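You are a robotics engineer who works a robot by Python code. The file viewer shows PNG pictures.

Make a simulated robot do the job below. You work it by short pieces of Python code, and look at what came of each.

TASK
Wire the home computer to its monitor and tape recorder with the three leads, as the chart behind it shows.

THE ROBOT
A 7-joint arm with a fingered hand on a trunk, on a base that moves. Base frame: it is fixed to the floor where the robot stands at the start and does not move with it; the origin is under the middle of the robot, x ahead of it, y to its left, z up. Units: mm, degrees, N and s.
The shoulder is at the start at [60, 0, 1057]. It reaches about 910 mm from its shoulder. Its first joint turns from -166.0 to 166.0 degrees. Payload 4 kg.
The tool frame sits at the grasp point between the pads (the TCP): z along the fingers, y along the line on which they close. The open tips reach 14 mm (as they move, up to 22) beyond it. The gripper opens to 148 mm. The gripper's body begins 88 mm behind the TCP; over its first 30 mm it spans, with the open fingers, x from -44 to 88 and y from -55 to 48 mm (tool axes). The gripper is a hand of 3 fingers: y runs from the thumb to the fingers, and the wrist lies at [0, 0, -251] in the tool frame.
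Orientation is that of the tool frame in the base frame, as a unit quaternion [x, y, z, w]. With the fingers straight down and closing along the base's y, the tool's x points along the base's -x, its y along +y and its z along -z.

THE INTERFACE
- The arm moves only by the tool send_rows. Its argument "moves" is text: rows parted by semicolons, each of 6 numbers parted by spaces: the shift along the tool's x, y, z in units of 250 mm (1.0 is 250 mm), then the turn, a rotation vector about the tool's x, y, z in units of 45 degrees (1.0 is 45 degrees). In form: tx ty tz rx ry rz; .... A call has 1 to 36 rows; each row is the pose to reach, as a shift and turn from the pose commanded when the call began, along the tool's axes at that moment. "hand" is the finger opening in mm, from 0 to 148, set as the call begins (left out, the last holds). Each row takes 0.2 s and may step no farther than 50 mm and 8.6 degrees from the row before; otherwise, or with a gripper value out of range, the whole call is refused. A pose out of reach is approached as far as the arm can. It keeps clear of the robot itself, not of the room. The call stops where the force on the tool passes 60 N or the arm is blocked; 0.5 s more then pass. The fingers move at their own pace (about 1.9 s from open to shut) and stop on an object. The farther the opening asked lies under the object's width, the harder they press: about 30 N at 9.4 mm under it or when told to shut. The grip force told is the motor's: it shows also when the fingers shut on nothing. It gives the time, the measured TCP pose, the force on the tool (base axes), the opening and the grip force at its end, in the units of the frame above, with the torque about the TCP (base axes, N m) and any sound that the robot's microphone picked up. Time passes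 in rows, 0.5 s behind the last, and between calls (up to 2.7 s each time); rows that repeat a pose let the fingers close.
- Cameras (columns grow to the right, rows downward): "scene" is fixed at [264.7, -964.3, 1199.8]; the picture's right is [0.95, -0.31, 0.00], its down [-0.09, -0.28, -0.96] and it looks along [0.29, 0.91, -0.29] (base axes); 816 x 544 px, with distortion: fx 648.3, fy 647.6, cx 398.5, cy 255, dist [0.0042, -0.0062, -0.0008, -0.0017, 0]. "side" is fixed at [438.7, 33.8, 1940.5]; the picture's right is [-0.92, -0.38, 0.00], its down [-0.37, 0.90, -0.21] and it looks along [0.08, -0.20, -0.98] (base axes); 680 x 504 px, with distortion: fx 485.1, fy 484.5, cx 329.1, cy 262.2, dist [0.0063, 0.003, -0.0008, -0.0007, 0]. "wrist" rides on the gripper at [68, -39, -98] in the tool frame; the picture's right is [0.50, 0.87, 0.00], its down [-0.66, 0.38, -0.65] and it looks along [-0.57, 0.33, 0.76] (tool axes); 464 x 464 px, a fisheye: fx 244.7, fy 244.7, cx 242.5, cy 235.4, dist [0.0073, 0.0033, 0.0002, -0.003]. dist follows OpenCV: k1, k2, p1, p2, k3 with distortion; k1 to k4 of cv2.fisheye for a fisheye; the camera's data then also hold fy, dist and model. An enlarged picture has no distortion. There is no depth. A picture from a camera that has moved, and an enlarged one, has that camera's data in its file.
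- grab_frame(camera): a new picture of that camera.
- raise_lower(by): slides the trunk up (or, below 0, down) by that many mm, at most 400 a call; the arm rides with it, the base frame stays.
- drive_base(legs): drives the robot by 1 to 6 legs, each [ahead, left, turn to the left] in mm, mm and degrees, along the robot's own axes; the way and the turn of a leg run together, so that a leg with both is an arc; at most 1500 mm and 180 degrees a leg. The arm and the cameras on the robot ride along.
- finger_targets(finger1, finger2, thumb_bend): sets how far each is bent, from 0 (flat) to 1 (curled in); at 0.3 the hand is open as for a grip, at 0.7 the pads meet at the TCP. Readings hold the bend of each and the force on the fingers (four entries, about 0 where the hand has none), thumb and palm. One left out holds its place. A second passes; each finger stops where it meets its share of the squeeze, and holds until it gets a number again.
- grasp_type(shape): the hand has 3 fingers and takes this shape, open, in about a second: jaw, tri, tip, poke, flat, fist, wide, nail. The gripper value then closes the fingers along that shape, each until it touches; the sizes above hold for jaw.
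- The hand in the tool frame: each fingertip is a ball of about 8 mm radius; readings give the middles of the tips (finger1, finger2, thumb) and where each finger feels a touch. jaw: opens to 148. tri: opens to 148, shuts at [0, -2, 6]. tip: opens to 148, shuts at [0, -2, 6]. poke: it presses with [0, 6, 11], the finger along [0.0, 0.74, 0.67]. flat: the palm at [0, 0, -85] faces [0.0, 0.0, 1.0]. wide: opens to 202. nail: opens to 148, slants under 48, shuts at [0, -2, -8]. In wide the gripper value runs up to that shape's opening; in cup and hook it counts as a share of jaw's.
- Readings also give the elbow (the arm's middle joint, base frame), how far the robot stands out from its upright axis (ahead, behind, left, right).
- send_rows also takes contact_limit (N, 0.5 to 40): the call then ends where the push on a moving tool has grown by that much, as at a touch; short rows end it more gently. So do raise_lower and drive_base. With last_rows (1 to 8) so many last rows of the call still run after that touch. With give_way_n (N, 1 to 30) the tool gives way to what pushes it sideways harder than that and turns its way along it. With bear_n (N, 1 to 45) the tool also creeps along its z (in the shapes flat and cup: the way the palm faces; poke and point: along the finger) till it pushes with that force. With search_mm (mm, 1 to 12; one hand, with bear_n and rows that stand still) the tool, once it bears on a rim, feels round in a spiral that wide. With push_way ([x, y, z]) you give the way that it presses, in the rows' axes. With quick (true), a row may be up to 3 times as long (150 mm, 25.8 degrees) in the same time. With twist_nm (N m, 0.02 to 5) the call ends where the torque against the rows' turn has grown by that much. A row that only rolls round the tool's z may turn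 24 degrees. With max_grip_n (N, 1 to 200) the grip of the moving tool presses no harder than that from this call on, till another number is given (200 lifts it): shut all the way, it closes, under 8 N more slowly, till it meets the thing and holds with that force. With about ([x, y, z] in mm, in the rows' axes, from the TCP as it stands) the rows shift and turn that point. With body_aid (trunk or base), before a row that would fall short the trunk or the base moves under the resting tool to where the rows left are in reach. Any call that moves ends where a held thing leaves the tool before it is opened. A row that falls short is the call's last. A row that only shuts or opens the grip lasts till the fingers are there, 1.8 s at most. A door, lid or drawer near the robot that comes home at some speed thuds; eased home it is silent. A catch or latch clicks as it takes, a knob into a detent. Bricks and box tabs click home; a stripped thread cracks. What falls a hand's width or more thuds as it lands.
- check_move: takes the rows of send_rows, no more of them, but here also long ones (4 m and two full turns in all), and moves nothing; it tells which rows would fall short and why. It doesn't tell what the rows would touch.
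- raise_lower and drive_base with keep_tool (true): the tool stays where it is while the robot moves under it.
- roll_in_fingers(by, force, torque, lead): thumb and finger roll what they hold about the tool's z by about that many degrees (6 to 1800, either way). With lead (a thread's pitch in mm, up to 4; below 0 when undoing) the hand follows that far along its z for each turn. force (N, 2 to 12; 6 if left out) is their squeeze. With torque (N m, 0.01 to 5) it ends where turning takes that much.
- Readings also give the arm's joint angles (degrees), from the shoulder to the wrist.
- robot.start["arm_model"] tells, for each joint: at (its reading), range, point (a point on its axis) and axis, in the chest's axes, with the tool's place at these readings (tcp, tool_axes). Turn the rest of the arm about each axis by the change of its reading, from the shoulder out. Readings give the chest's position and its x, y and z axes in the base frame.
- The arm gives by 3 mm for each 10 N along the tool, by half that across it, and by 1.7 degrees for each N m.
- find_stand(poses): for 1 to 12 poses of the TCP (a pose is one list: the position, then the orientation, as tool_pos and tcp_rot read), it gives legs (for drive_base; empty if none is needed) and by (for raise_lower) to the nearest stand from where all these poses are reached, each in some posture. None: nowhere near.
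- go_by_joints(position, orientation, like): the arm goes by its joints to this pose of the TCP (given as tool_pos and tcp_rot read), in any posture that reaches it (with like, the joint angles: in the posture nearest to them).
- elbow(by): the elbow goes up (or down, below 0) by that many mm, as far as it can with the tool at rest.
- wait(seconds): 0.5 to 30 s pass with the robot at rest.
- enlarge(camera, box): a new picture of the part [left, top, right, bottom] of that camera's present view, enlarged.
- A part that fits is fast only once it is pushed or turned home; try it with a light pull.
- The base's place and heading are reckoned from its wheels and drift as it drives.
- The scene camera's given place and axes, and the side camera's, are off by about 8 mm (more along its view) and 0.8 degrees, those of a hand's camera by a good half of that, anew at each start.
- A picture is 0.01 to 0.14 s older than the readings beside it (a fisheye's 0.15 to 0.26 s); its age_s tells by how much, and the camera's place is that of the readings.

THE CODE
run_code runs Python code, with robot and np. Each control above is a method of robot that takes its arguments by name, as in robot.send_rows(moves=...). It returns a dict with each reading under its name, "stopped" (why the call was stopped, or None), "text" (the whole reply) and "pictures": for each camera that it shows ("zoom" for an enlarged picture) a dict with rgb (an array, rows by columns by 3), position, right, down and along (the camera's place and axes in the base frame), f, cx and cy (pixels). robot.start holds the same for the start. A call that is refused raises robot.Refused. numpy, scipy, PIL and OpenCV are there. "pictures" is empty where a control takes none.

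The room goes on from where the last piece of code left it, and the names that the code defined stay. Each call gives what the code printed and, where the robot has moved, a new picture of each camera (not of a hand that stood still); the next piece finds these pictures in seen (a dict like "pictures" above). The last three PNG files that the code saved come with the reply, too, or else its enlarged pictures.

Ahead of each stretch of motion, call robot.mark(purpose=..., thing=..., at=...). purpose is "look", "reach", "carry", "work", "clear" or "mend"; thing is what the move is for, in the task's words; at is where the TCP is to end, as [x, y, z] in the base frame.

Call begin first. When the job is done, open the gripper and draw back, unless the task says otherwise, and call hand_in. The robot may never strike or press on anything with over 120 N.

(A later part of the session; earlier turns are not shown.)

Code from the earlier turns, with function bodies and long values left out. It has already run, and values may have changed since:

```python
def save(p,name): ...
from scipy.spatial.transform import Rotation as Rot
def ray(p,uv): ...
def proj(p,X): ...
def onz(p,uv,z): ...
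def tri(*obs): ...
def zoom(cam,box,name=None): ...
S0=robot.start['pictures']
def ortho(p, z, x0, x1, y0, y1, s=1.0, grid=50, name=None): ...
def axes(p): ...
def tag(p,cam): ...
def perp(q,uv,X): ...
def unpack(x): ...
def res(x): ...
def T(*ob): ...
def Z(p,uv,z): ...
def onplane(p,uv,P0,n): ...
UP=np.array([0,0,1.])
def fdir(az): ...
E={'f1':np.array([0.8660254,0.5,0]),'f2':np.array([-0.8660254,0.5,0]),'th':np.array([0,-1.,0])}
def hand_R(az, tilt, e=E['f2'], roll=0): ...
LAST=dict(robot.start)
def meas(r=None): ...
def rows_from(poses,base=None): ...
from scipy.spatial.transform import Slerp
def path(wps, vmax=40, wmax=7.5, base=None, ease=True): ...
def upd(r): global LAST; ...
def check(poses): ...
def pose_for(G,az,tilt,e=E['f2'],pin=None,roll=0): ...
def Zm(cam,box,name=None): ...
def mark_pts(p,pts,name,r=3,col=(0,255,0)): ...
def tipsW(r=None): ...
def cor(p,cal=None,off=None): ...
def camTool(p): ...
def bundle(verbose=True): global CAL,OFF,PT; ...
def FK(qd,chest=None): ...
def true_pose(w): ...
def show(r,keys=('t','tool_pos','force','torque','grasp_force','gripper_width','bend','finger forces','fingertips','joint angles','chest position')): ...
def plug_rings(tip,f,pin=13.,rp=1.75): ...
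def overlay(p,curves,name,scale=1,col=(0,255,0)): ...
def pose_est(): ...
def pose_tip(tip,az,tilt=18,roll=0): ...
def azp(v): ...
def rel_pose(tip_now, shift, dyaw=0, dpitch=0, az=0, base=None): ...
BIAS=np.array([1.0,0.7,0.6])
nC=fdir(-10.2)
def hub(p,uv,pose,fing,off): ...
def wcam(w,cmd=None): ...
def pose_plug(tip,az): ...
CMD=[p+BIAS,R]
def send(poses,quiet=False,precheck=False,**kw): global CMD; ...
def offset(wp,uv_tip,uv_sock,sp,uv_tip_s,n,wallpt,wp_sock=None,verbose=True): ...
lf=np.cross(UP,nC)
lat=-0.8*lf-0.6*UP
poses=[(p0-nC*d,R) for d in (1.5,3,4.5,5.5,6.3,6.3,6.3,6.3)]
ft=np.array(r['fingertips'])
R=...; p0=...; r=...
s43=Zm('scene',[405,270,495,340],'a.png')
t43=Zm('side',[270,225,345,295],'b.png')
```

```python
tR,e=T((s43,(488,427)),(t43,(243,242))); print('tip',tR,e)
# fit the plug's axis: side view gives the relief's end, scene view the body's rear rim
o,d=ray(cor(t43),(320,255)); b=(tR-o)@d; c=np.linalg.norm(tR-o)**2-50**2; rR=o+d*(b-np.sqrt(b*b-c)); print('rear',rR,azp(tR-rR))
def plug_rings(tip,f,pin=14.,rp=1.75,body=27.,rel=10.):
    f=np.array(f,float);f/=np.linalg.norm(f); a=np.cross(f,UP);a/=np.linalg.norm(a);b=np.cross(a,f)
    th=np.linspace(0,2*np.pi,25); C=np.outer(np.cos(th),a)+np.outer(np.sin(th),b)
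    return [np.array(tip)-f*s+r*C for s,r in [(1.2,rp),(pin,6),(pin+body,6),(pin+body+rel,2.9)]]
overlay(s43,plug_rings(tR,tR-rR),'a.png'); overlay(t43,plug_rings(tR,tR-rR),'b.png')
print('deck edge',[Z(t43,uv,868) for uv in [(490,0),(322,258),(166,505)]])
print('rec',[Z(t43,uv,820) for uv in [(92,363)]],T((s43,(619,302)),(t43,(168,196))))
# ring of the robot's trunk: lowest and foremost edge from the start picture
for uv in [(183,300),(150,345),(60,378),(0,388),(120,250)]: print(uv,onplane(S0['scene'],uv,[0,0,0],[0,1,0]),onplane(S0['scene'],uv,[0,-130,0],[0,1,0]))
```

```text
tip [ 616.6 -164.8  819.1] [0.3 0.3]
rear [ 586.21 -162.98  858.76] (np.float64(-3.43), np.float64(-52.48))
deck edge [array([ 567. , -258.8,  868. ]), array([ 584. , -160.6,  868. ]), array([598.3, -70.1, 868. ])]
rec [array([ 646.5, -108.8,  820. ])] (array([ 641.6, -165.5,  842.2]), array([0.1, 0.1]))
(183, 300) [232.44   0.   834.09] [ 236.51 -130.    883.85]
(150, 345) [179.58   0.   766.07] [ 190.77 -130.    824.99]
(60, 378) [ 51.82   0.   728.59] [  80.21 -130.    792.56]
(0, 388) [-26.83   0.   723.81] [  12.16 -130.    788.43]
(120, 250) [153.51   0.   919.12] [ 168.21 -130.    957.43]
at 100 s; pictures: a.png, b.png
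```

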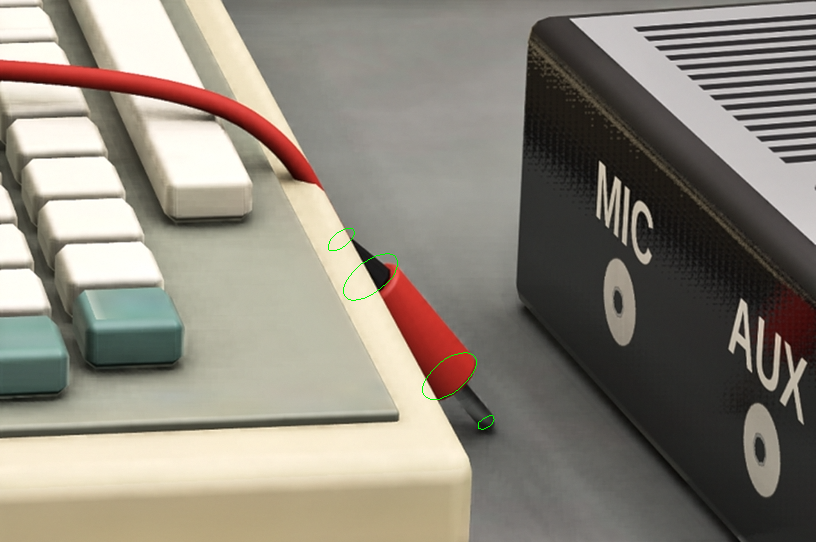

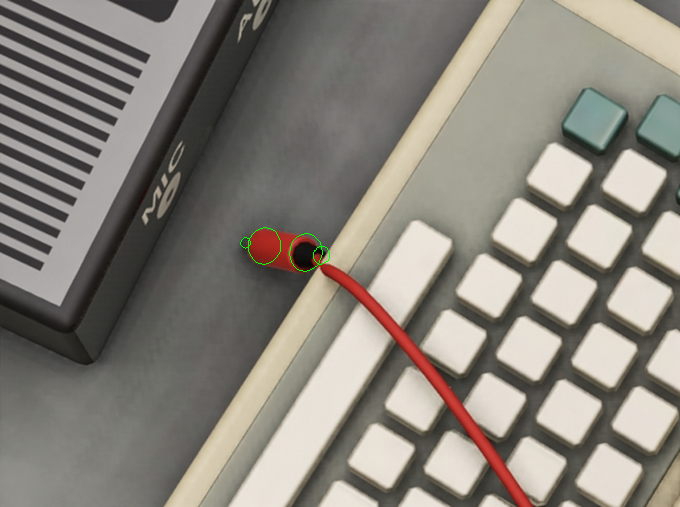

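```python
robot.mark(purpose='mend',thing='room at the recorder MIC socket for the red lead',at=[630,-140,876])
r=upd(robot.drive_base(legs=[[140,-110,0]])); show(r); print(r['robot x, y, heading'])
p,R=meas(); CMD=[p+BIAS,R]
POPEN=-11.3*E['f2']+np.array([0,0,6.])
def pb(G,az,tilt,e=E['f2'],pin=None,roll=0):
    p,R=pose_for(G,az,tilt,e,pin,roll); return p+BIAS,R
wps=[pb([590,-165,925],-11,12,pin=POPEN),pb([620,-141,895],-11,10,pin=POPEN)]
r=send(path(wps,vmax=25),precheck=True)
s44=Zm('scene',[405,235,535,335]); 
overlay(s44,[[t] for t in tipsW()],'a.png')
```

```text
t 102.0 | tool_pos [495.6, -298.7, 937.2] | force [-0.3, 0.3, 0.1] | torque [0.01, -0.01, 0.03] | grasp_force 0.0 | gripper_width 24.4 | bend [0.62, 0.01, 0.62] | finger forces [0.0, 0.0, 0.0, 0.0, 0.0, 0.0] | fingertips [[20.4, 12.5, 6.5], [-97.0, 55.3, -14.2], [0.0, -21.5, 6.6]] | joint angles [50.2, 15.5, 25.3, 121.2, -1.6, 24.8, -75.1] | chest position [19.2, -111.5, 1057.4]
[17.5, -108.7, 0.1]
t 104.5 | tool_pos [629.5, -141.3, 903.6] | force [0.1, 0.9, 0.3] | torque [-0.03, 0.01, -0.03] | grasp_force 0.0 | gripper_width 24.5 | bend [0.62, 0.01, 0.62] | finger forces [0.0, 0.0, 0.0, 0.1, 0.0, 0.1] | fingertips [[20.4, 12.5, 6.5], [-97.0, 55.3, -14.2], [0.0, -21.5, 6.6]] | joint angles [14.6, 36.5, 17.2, 90.8, -17.1, 45.0, -39.1] | chest position [19.3, -111.3, 1057.4]
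   meas-cmd [-1.4   0.92  0.13] [-0.23 -0.16 -0.03]
at 105 s; pictures: scene, wrist, side, a.png
```

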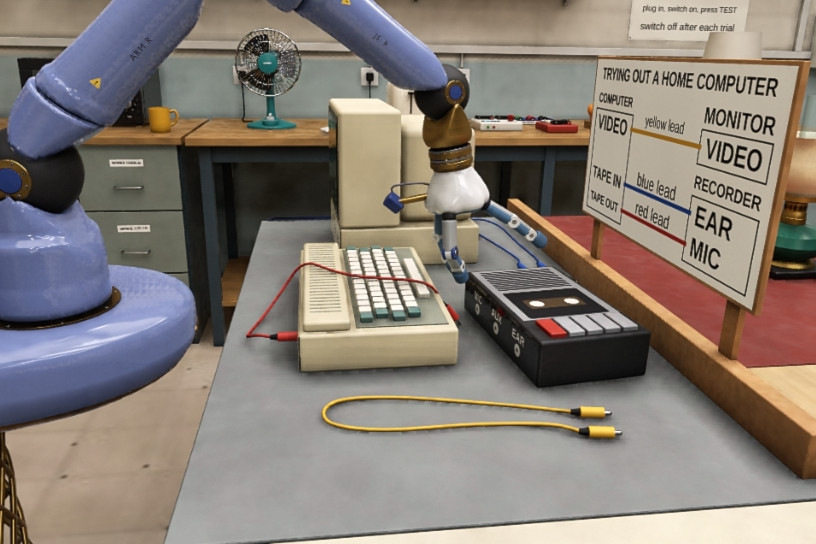

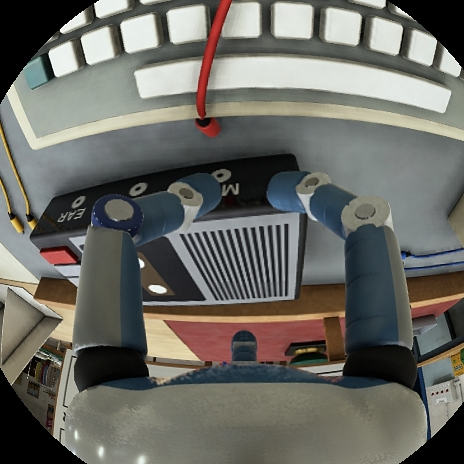

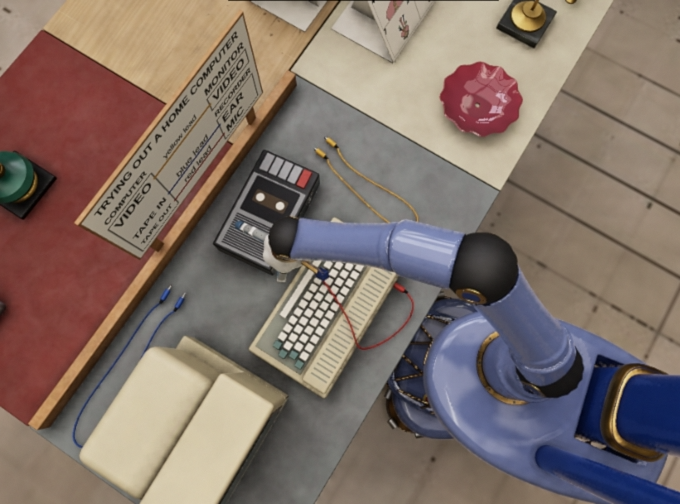

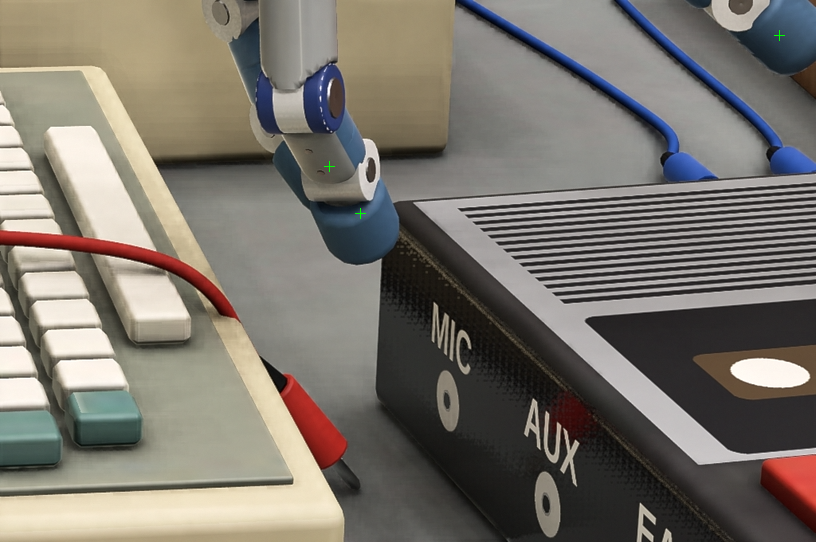

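```python
p0,R=CMD[0].copy(),CMD[1]
fp=fdir(-7)
r=send(path([(p0-UP*20+2*fp,R),(p0-UP*27+8*fp,R)],vmax=12),quiet=True)
p1=CMD[0].copy()
r=send([(p1+fp*d,R) for d in list(np.arange(3,31,3))+[30,30]],contact_limit=13)
print('advance',(CMD[0]-p1)@fp)
s45=Zm('scene',[405,235,565,375],'a.png')
```

```text
t 108.8 | tool_pos [670.1, -147.5, 874.6] | force [-1.1, -0.1, 0.4] | torque [0.0, 0.01, -0.02] | grasp_force 0.1 | gripper_width 26.2 | bend [0.61, 0.01, 0.62] | finger forces [0.6, 0.0, 0.0, 0.0, 0.5, 0.0] | fingertips [[21.6, 12.5, 7.6], [-97.0, 55.3, -14.2], [0.2, -22.8, 5.6]] | joint angles [13.3, 45.0, 16.3, 80.5, -18.0, 46.9, -40.2] | chest position [19.4, -111.3, 1057.3]
    mean force: [-2.08, 1.23, 0.51]
    touch: [[16.5, 15.9, 7.9], -, [-6.5, -19.5, 6.3]]
   meas-cmd [ 1.48 -0.64 -1.87] [-0.06  0.02  0.23]
advance 29.99999999999999
at 109 s; pictures: scene, wrist, side, a.png
```

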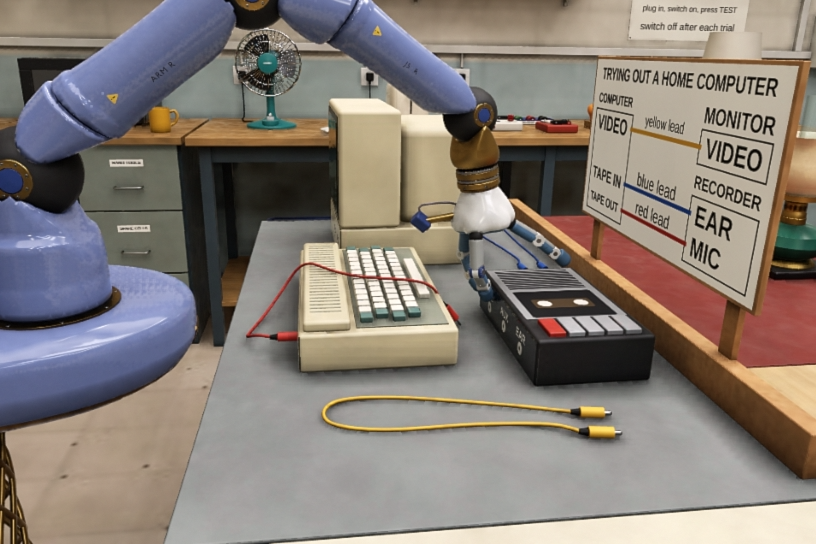

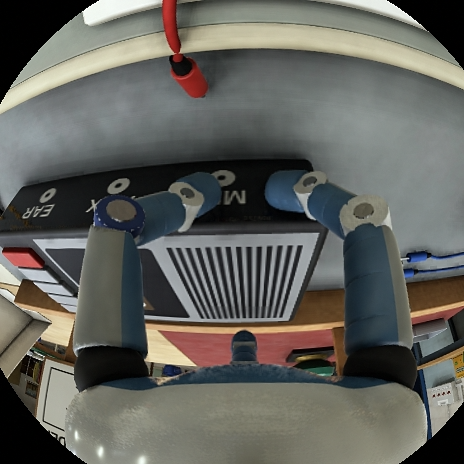

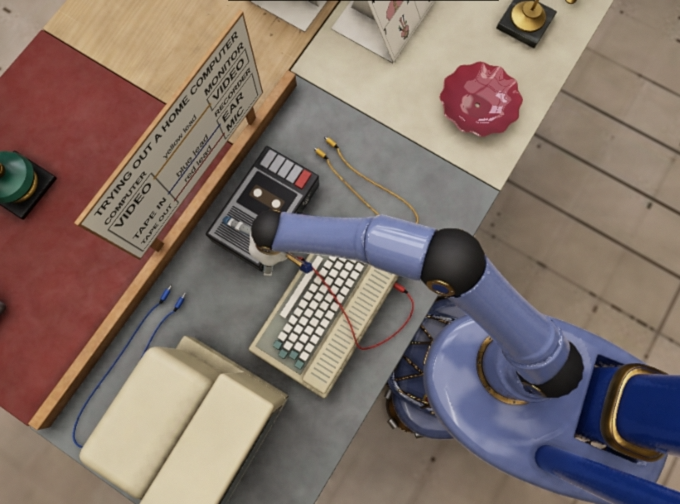

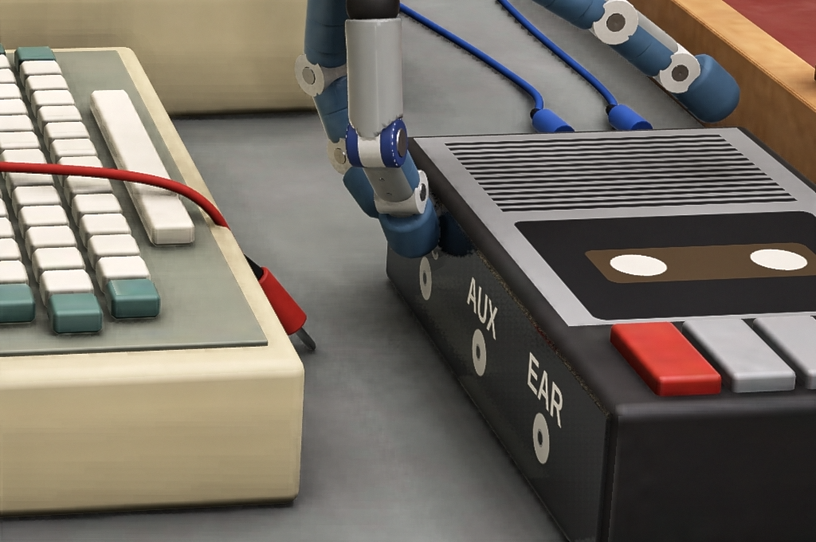

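```python
EB=np.array([0,1.,0]); PINB=8.1*EB+np.array([0,0,6.])
GRB=np.array([599.8,-163.8,842.6])
robot.mark(purpose='mend',thing='red lead, first plug',at=[float(v) for v in pose_for(GRB,-8,-22,EB,PINB)[0]])
p0,R=CMD[0].copy(),CMD[1]
r=send(path([(p0-12*fp+UP*10,R),pb([635,-158,940],-25,3,pin=POPEN)],vmax=22),quiet=True)
r=upd(robot.finger_targets(finger1=0.635,finger2=0.635,thumb_bend=0.0)); show(r)
hov=pb(GRB+[6,-1,52],-8,-22,EB,PINB)
r=send(path([hov],vmax=12,wmax=5),precheck=True)
s46=Zm('scene',[405,235,535,335]); w46=Zm('wrist',[170,90,320,240]); w46['pid']=46
tw=CMD[0]-BIAS+np.array(LAST['fingertips'])@CMD[1].T; print(tw)
overlay(s46,[[t] for t in tw],'a.png'); overlay(wcam(w46),[[t] for t in tw]+plug_rings(tR+[0,0,1.3],tR-rR),'b.png',1.5)
```

```text
t 109.5 | tool_pos [667.5, -146.0, 875.3] | force [0.1, 0.0, 1.0] | torque [-0.01, 0.0, 0.01] | grasp_force 0.2 | gripper_width 22.3 | bend [0.63, 0.01, 0.63] | finger forces [0.3, 0.0, 0.1, 0.0, 0.1, 0.1] | fingertips [[18.9, 10.6, 5.9], [-97.0, 55.3, -14.2], [0.2, -22.8, 5.6]] | joint angles [13.3, 44.8, 16.3, 80.9, -17.9, 46.8, -40.2] | chest position [19.1, -111.2, 1057.4]
    stopped in row 2: the held thing left the tool; the commanded pose is now the measured one
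t 110.8 | tool_pos [668.1, -144.7, 876.9] | force [-1.4, 0.9, 3.2] | torque [-0.05, -0.3, 0.03] | grasp_force 4.2 | gripper_width 80.8 | bend [0.63, 0.29, 0.37] | finger forces [3.8, 4.3, 0.1, 0.1, 0.1, 0.1] | fingertips [[17.7, 8.9, 6.8], [-72.6, 42.1, 5.1], [0.7, -85.0, 1.2]] | joint angles [13.2, 44.4, 16.3, 81.3, -18.1, 46.2, -40.0] | chest position [19.1, -111.1, 1057.4]
    mean force: [-0.24, 0.38, 0.96]
    touch: [[12.6, 12.3, 9.1], [-71.5, 40.8, 11.0], -]
t 112.3 | tool_pos [657.7, -150.4, 886.1] | force [2.2, 0.2, 4.7] | torque [-0.13, -0.36, 0.0] | grasp_force 2.6 | gripper_width 106.0 | bend [0.63, 0.32, 0.24] | finger forces [0.0, 4.6, 0.0, 0.0, 0.1, 0.0] | fingertips [[17.9, 9.4, 6.3], [-67.4, 40.3, 6.9], [0.0, -108.2, -10.5]] | joint angles [10.3, 45.1, 12.9, 76.8, -15.9, 54.8, -30.6] | chest position [19.3, -111.1, 1057.3]
    touch: [-, [-67.7, 41.1, 12.8], -]
    stopped in row 5: the held thing left the tool; the commanded pose is now the measured one
   meas-cmd [-1.  -0.7 -0.6] [0. 0. 0.]
[[ 654.7  -131.01  878.13]
 [ 731.19 -178.9   887.5 ]
 [ 571.65 -216.36  893.95]]
at 112 s; pictures: scene, wrist, side, a.png, b.png
```

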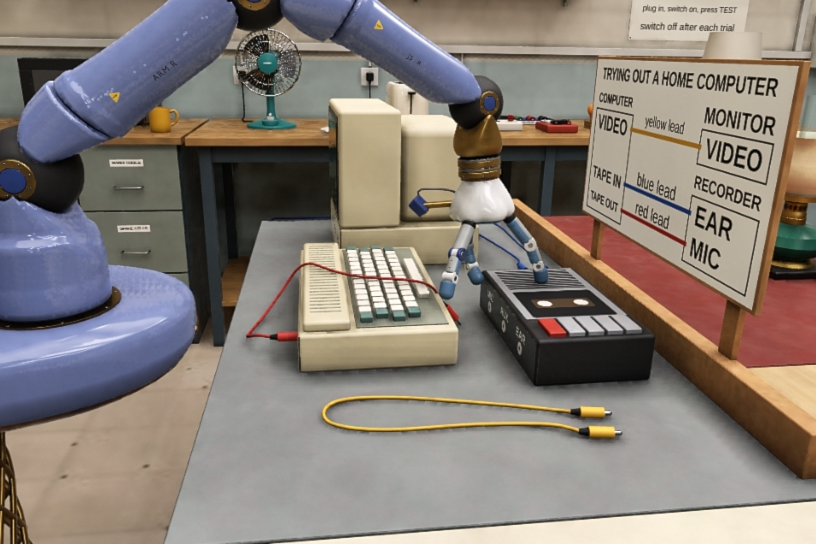

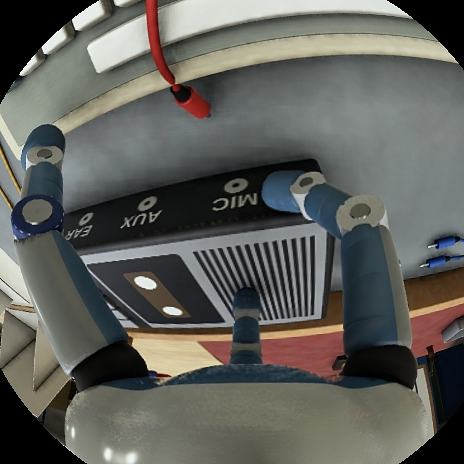

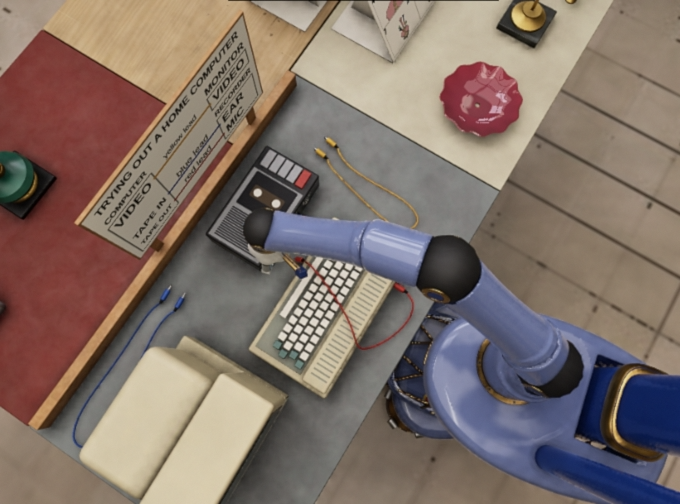

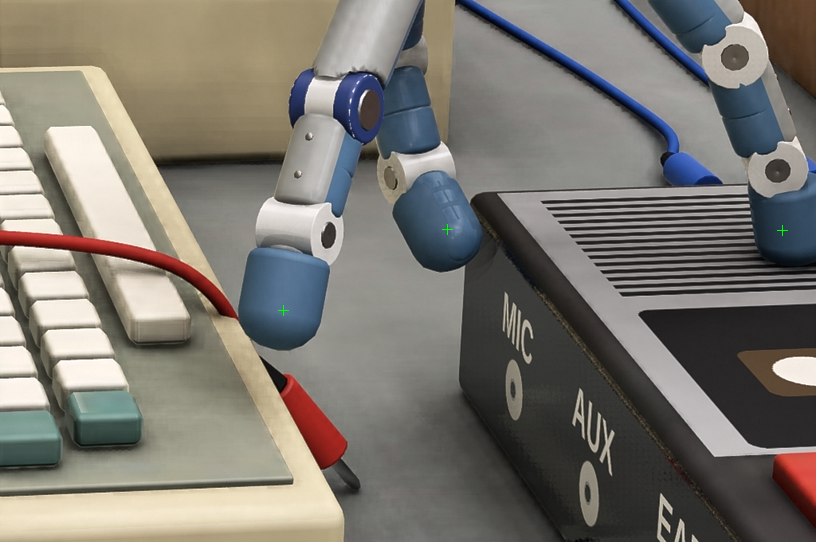

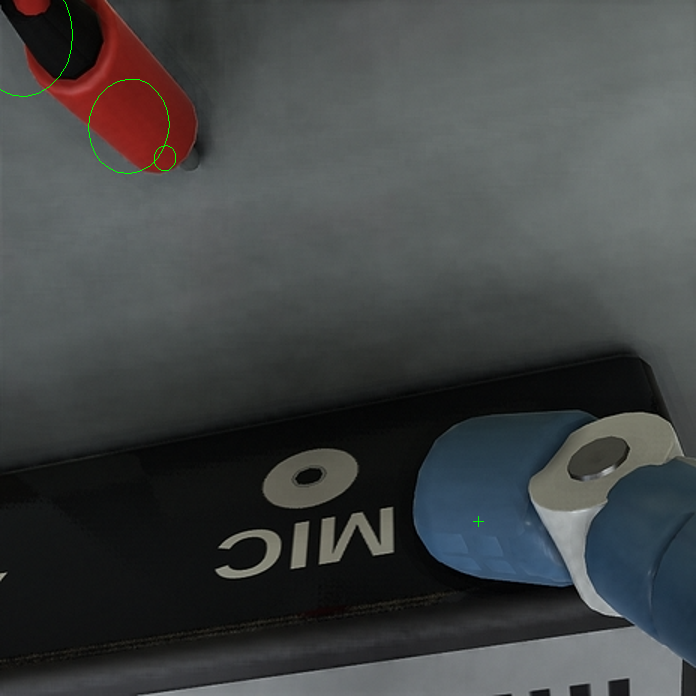

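```python
def go(wps,vmax=30,wmax=7,empty=False,quiet=True,precheck=True,**kw):
    # free move; raises on any stop, but an empty hand resumes after a false 'held thing left' stop
    for attempt in range(3):
        pa=path(wps,vmax=vmax,wmax=wmax)
        r=send(pa,quiet=quiet,precheck=precheck,**kw)
        st=r.get('stopped')
        if 'out of reach' in r['text']: raise RuntimeError('fell short')
        if not st: return r
        if empty and 'held thing left' in st:
            d=[np.linalg.norm(w[0]-CMD[0]) for w in wps]
            if len(wps)>1 and d[0]<6: wps=wps[1:]
            continue
        raise RuntimeError(st)
    raise RuntimeError('stopped repeatedly')
p0,R=CMD[0].copy(),CMD[1]
R2=Slerp([0,1],Rot.from_matrix([R,hov[1]]))(0.35).as_matrix()
r=go([(p0+UP*22,R),(p0+[-25,-8,48],R2)],vmax=20,empty=True)
r=upd(robot.finger_targets(finger1=0.635,finger2=0.635,thumb_bend=0.0)); show(r)
r=go([hov],vmax=12,wmax=5,empty=True,quiet=False)
s46=Zm('scene',[405,235,535,335]); w46=Zm('wrist',[170,90,320,240]); w46['pid']=46
tw=CMD[0]-BIAS+np.array(LAST['fingertips'])@CMD[1].T; print(tw)
overlay(s46,[[t] for t in tw],'a.png'); overlay(wcam(w46),[[t] for t in tw]+plug_rings(tR+[0,0,1.3],tR-rR),'b.png',1.5)
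```

```text
t 115.2 | tool_pos [631.2, -157.5, 934.0] | force [0.7, 0.2, -0.6] | torque [-0.03, -0.01, 0.02] | grasp_force 0.1 | gripper_width 109.5 | bend [0.63, 0.57, 0.0] | finger forces [0.1, 0.0, 0.0, 0.0, 0.1, 0.1] | fingertips [[17.9, 9.4, 6.3], [-25.7, 14.0, 11.1], [0.1, -110.3, -15.4]] | joint angles [8.7, 45.5, 10.0, 67.0, -11.4, 73.9, -19.6] | chest position [19.4, -111.2, 1057.3]
    mean force: [-0.09, 0.07, -0.08]
t 117.5 | tool_pos [600.1, -162.7, 900.5] | force [0.2, -0.1, -0.6] | torque [0.03, -0.01, -0.01] | grasp_force 0.1 | gripper_width 109.5 | bend [0.63, 0.63, 0.0] | finger forces [0.0, 0.0, 0.1, 0.0, 0.1, 0.1] | fingertips [[17.9, 9.4, 6.3], [-18.7, 9.9, 5.2], [0.1, -110.3, -15.4]] | joint angles [8.4, 57.5, 5.0, 52.5, -2.9, 92.8, 3.7] | chest position [19.2, -111.3, 1057.4]
   meas-cmd [-1.49  0.67 -3.3 ] [0.25 0.63 0.11]
[[ 609.37 -147.23  893.83]
 [ 605.15 -183.59  894.67]
 [ 505.04 -150.54  958.8 ]]
at 117 s; pictures: scene, wrist, side, a.png, b.png
```

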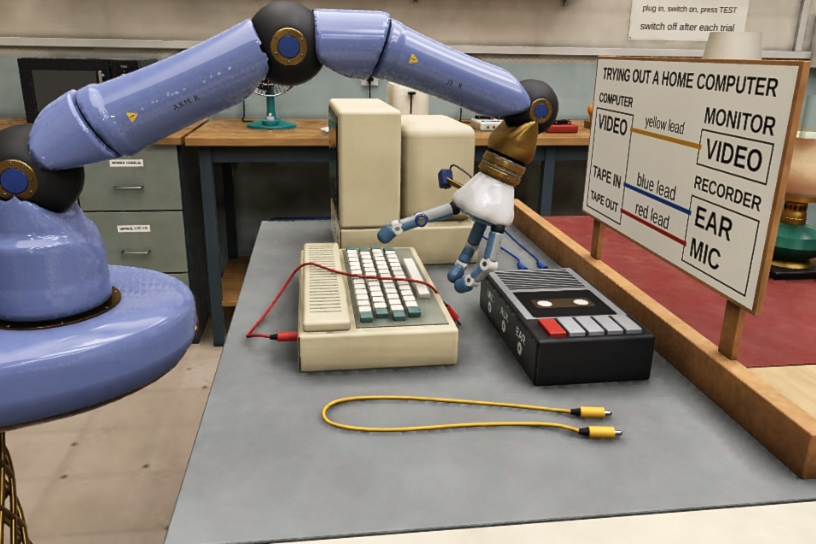

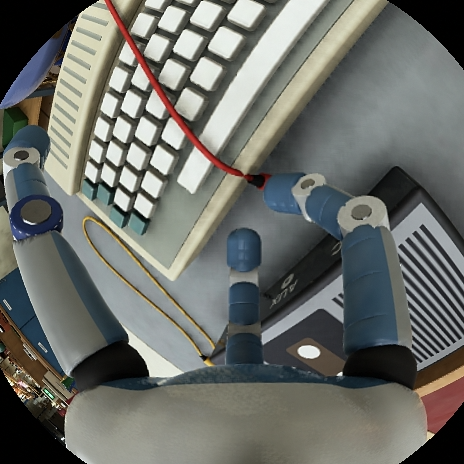

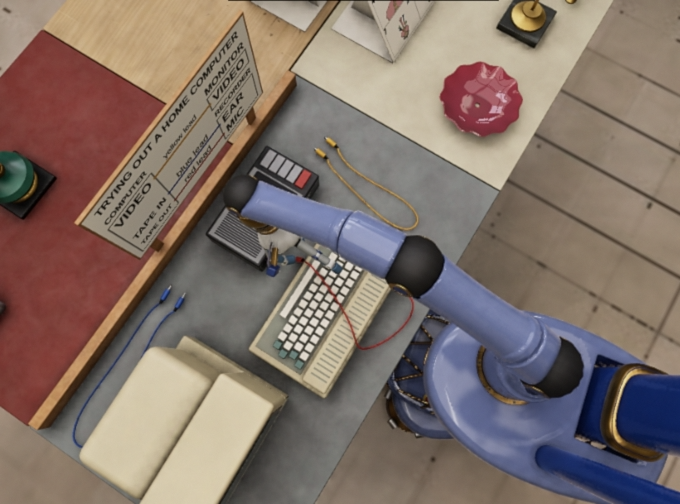

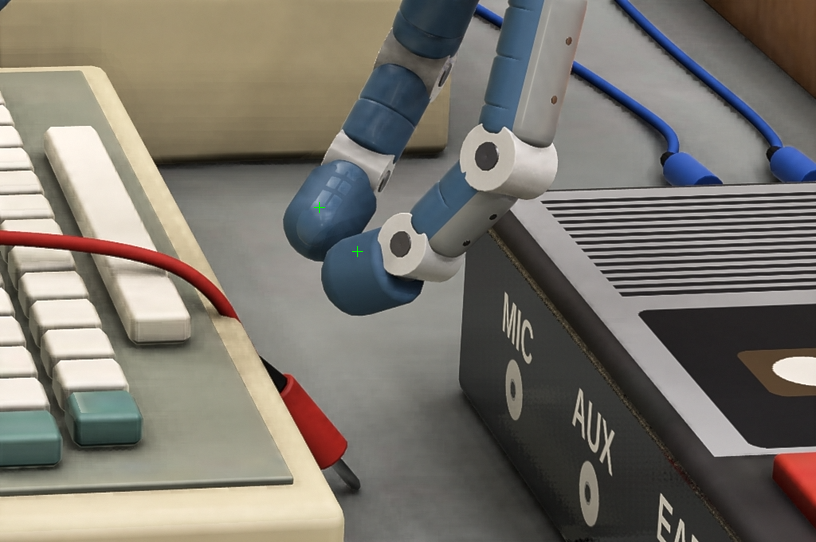

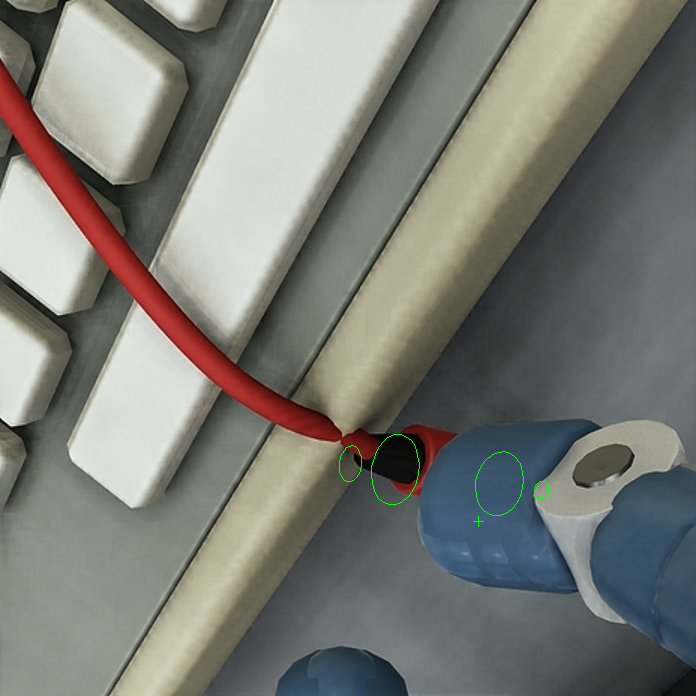

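```python
p,R=meas(); now=p+R@PINB+[0,-2.2,-0.5]
d=np.array([599.8,-163.8,841.3])-now; print(d)
p0,R0=CMD[0].copy(),CMD[1]
pa=path([(p0+d*0.55+[2.5,0,0],R0),(p0+d,R0)],vmax=5)
r=send(pa,contact_limit=4)
s47=Zm('scene',[420,270,510,340]); w47=Zm('wrist',[195,140,315,260]); w47['pid']=47
tw=tipsW()+[0,-2.2,-0.5]
overlay(s47,[[t] for t in tw]+plug_rings(tR,tR-rR),'a.png'); overlay(w47,[[t] for t in tipsW()]+plug_rings(tR+[0,2.2,0.5],tR-rR),'b.png',1.5)
```

```text
[ -5.42   1.79 -50.04]
t 120.4 | tool_pos [592.5, -161.8, 852.7] | force [0.0, 0.8, -0.7] | torque [-0.03, 0.03, -0.01] | grasp_force 0.1 | gripper_width 109.5 | bend [0.63, 0.63, 0.0] | finger forces [0.0, 0.0, 0.0, 0.1, 0.0, 0.1] | fingertips [[17.9, 9.4, 6.3], [-18.7, 9.9, 5.2], [0.1, -110.3, -15.4]] | joint angles [8.4, 59.3, 4.8, 58.0, -2.9, 85.5, 3.8] | chest position [19.4, -111.2, 1057.3]
   meas-cmd [-3.67 -0.22 -1.06] [0.25 0.63 0.11]
at 120 s; pictures: scene, wrist, side, a.png, b.png
```

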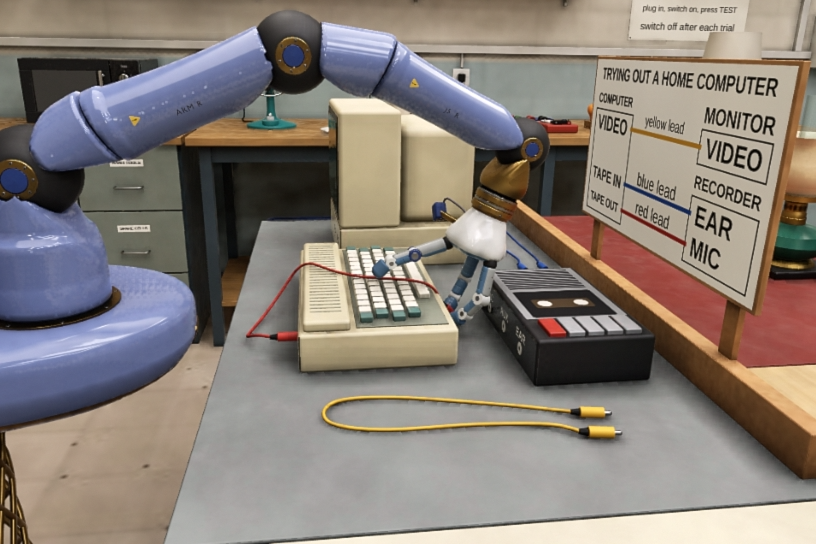

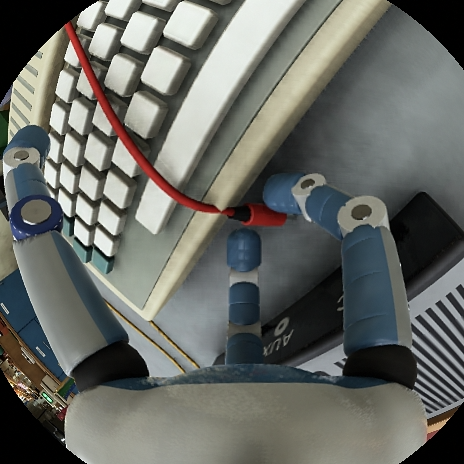

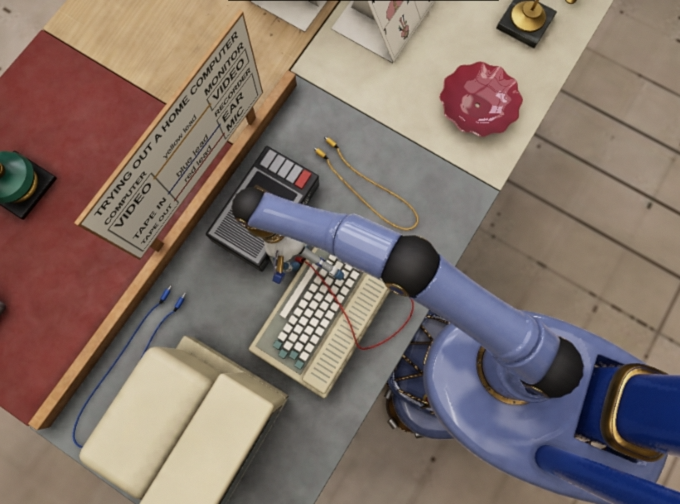

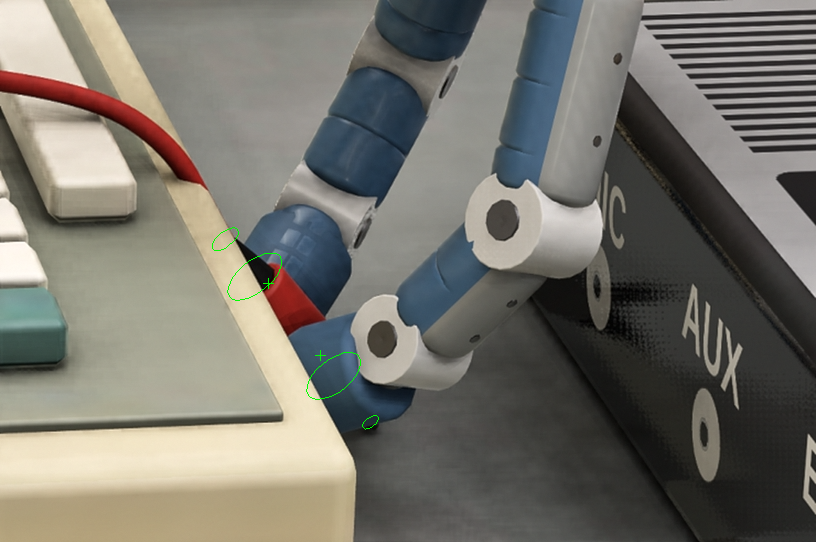

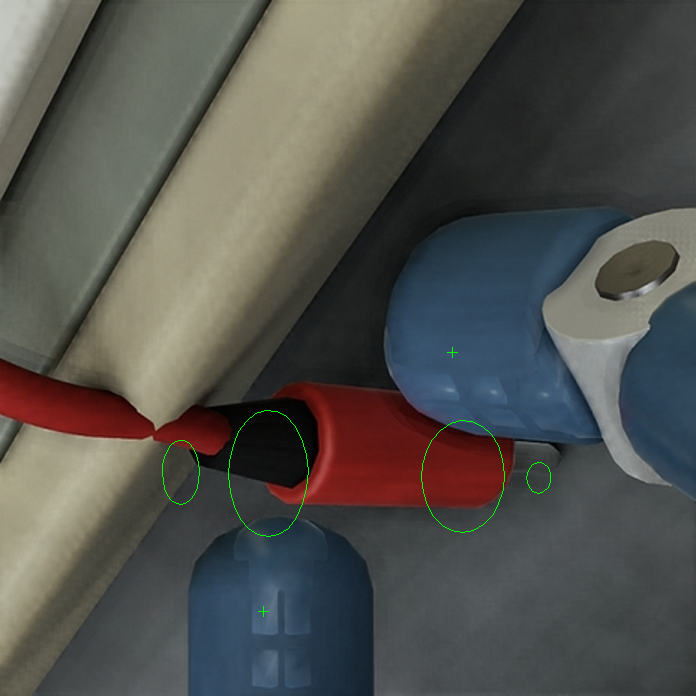

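```python
p0,R0=CMD[0].copy(),CMD[1]
fR=(tR-rR)/np.linalg.norm(tR-rR); perpR=np.cross(fR,np.cross(UP,fdir(-3.4))); print(perpR)
r=send([(p0-1.6*perpR+1.5*fR,R0)],max_grip_n=12,quiet=True)
r=upd(robot.finger_targets(finger1=0.695,finger2=0.695)); show(r)
s48=Zm('scene',[420,270,510,340],'a.png'); w48=Zm('wrist',[195,140,315,260],'b.png'); w48['pid']=48
```

```text
[ 0.79 -0.05  0.61]
t 122.3 | tool_pos [593.1, -160.9, 848.9] | force [-0.3, 0.6, 0.2] | torque [-0.01, -0.01, -0.01] | grasp_force 3.9 | gripper_width 103.3 | bend [0.68, 0.67, 0.0] | finger forces [4.1, 3.7, 0.1, 0.0, 0.0, 0.0] | fingertips [[10.9, 5.8, 7.2], [-10.9, 5.7, 7.3], [0.1, -110.3, -15.4]] | joint angles [8.4, 59.5, 4.8, 58.0, -3.0, 85.2, 3.7] | chest position [19.5, -111.2, 1057.3]
    mean force: [0.03, -0.04, -0.1]
    touch: [[5.1, 5.7, 5.0], [-6.2, 5.5, 5.2], -]
at 122 s; pictures: scene, wrist, side, a.png, b.png
```

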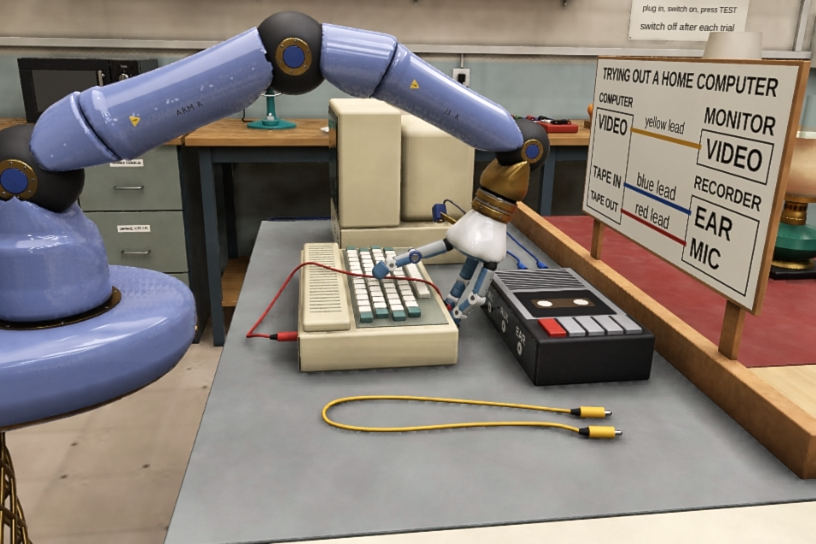

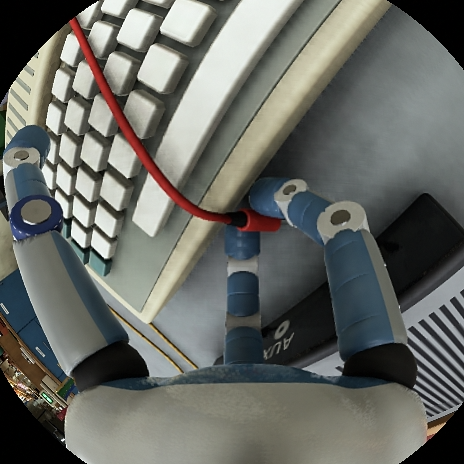

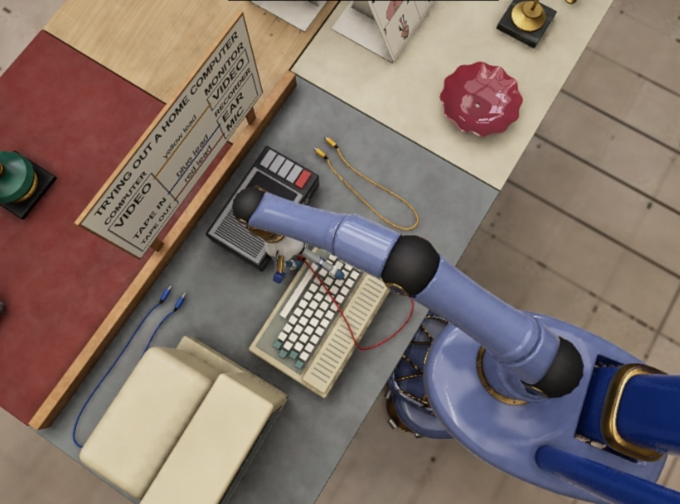

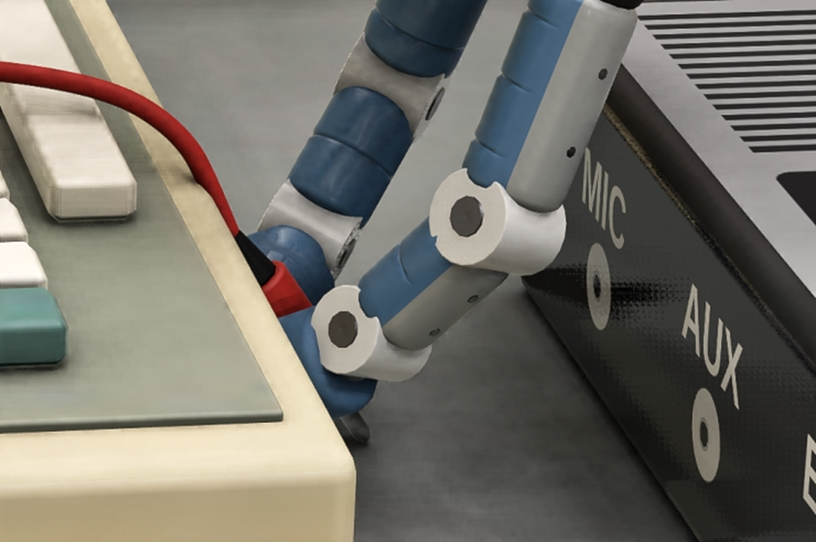

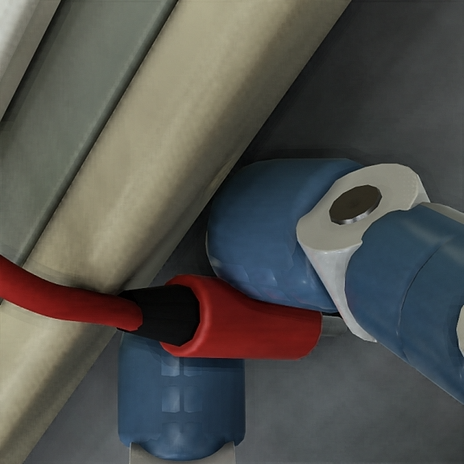

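```python
s49=Zm('scene',[470,285,550,365],'c.png')
MICp=Z(s48,(599,288),842.4); AUXp=Z(s48,(705,435),842.8); print(MICp,AUXp,azp(np.cross(MICp-AUXp,UP)))
azR=azp(np.cross(MICp-AUXp,UP))[0]; nR=fdir(azR)
PB=5.8*EB+np.array([0,0,4.])
robot.mark(purpose='carry',thing='red lead, first plug to the recorder MIC socket',at=[668,-172,905])
p,R=meas(); BIAS=np.array([1.8,2.0,1.5])   # commanded minus true, from the last two sightings
p0,R0=CMD[0].copy(),CMD[1]
lay=MICp+1.0*nR; lay[2]=912
wps=[(p0+[4,0,14],R0),pb([625,-168,892],-9,-15,EB,PB),pb(lay+4*nR,azR,0,EB,PB)]
r=go(wps,vmax=10,wmax=4,quiet=False)
s50=Zm('scene',[440,235,550,310],'a.png'); w50=Zm('wrist',[195,140,335,280],'b.png'); w50['pid']=50
```

```text
[ 661.7 -164.5  842.4] [ 650.2 -232.9  842.8] (np.float64(-9.54), np.float64(0.0))
t 125.0 | tool_pos [645.7, -163.3, 910.4] | force [-0.2, 0.1, 1.0] | torque [0.0, 0.04, 0.01] | grasp_force 0.0 | gripper_width 103.1 | bend [0.69, 0.69, 0.0] | finger forces [0.2, 0.1, 0.0, 0.0, 0.0, 0.0] | fingertips [[8.7, 5.1, 6.2], [-9.4, 4.9, 6.1], [0.1, -110.3, -15.4]] | joint angles [8.1, 50.0, 4.5, 62.0, -2.8, 73.9, 5.2] | chest position [19.3, -111.2, 1057.4]
    stopped in row 12: the held thing left the tool; the commanded pose is now the measured one
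   meas-cmd [-1.8 -2.  -1.5] [0. 0. 0.]
Traceback (most recent call last):
  File "code76", line 11, in <module>
    r=go(wps,vmax=10,wmax=4,quiet=False)
  File "code73", line 14, in go
    raise RuntimeError(st)
RuntimeError: stopped in row 12: the held thing left the tool; the commanded pose is now the measured one
at 125 s; pictures: scene, wrist, side, c.png
```

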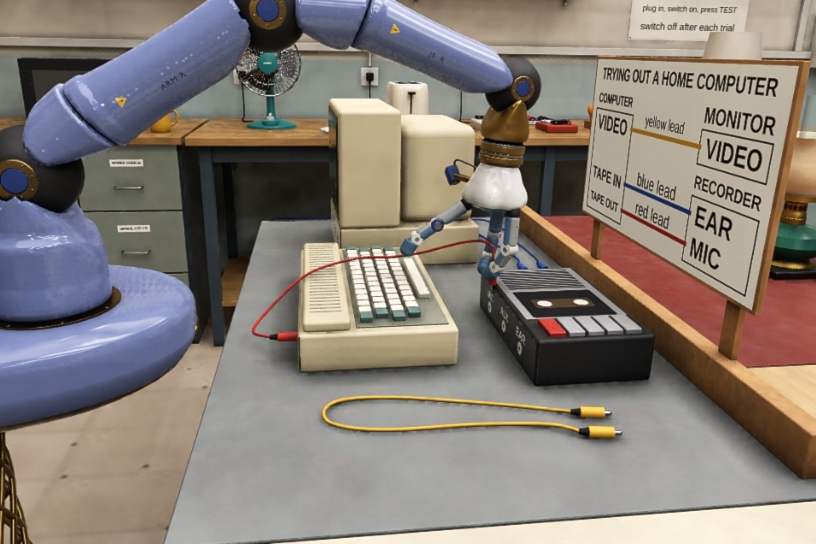

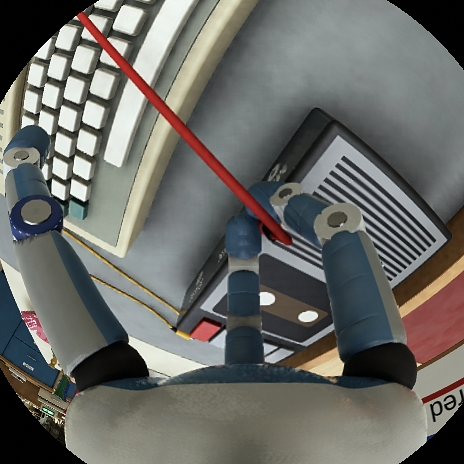

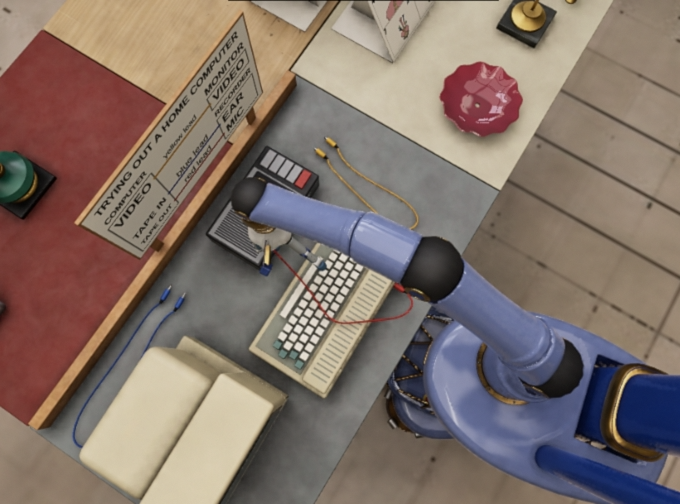

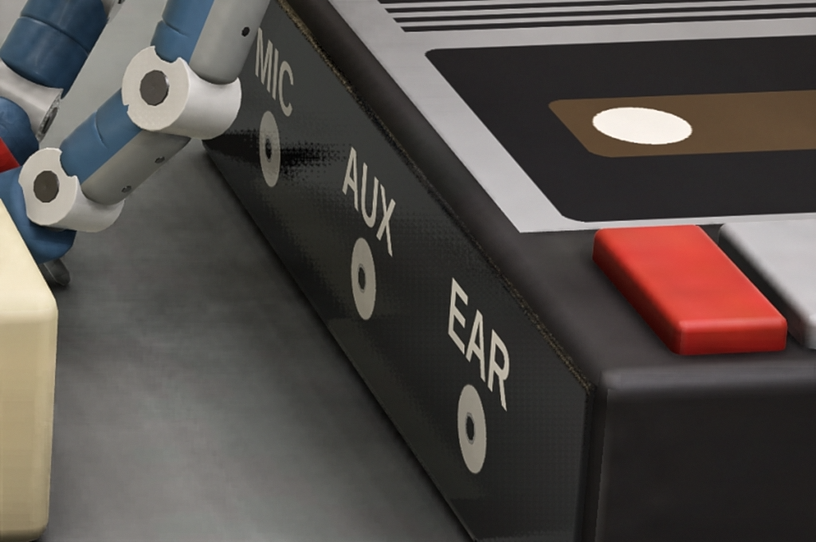

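```python
s50=Zm('scene',[445,220,565,320],'a.png'); w50=Zm('wrist',[210,165,330,285],'b.png'); w50['pid']=50
t50=Zm('side',[235,215,315,285],'c.png')
print(tipsW())
```

```text
[[ 651.46 -155.37  903.76]
 [ 648.44 -173.22  903.79]
 [ 538.85 -146.36  936.85]]
at 125 s; pictures: a.png, b.png, c.png
```

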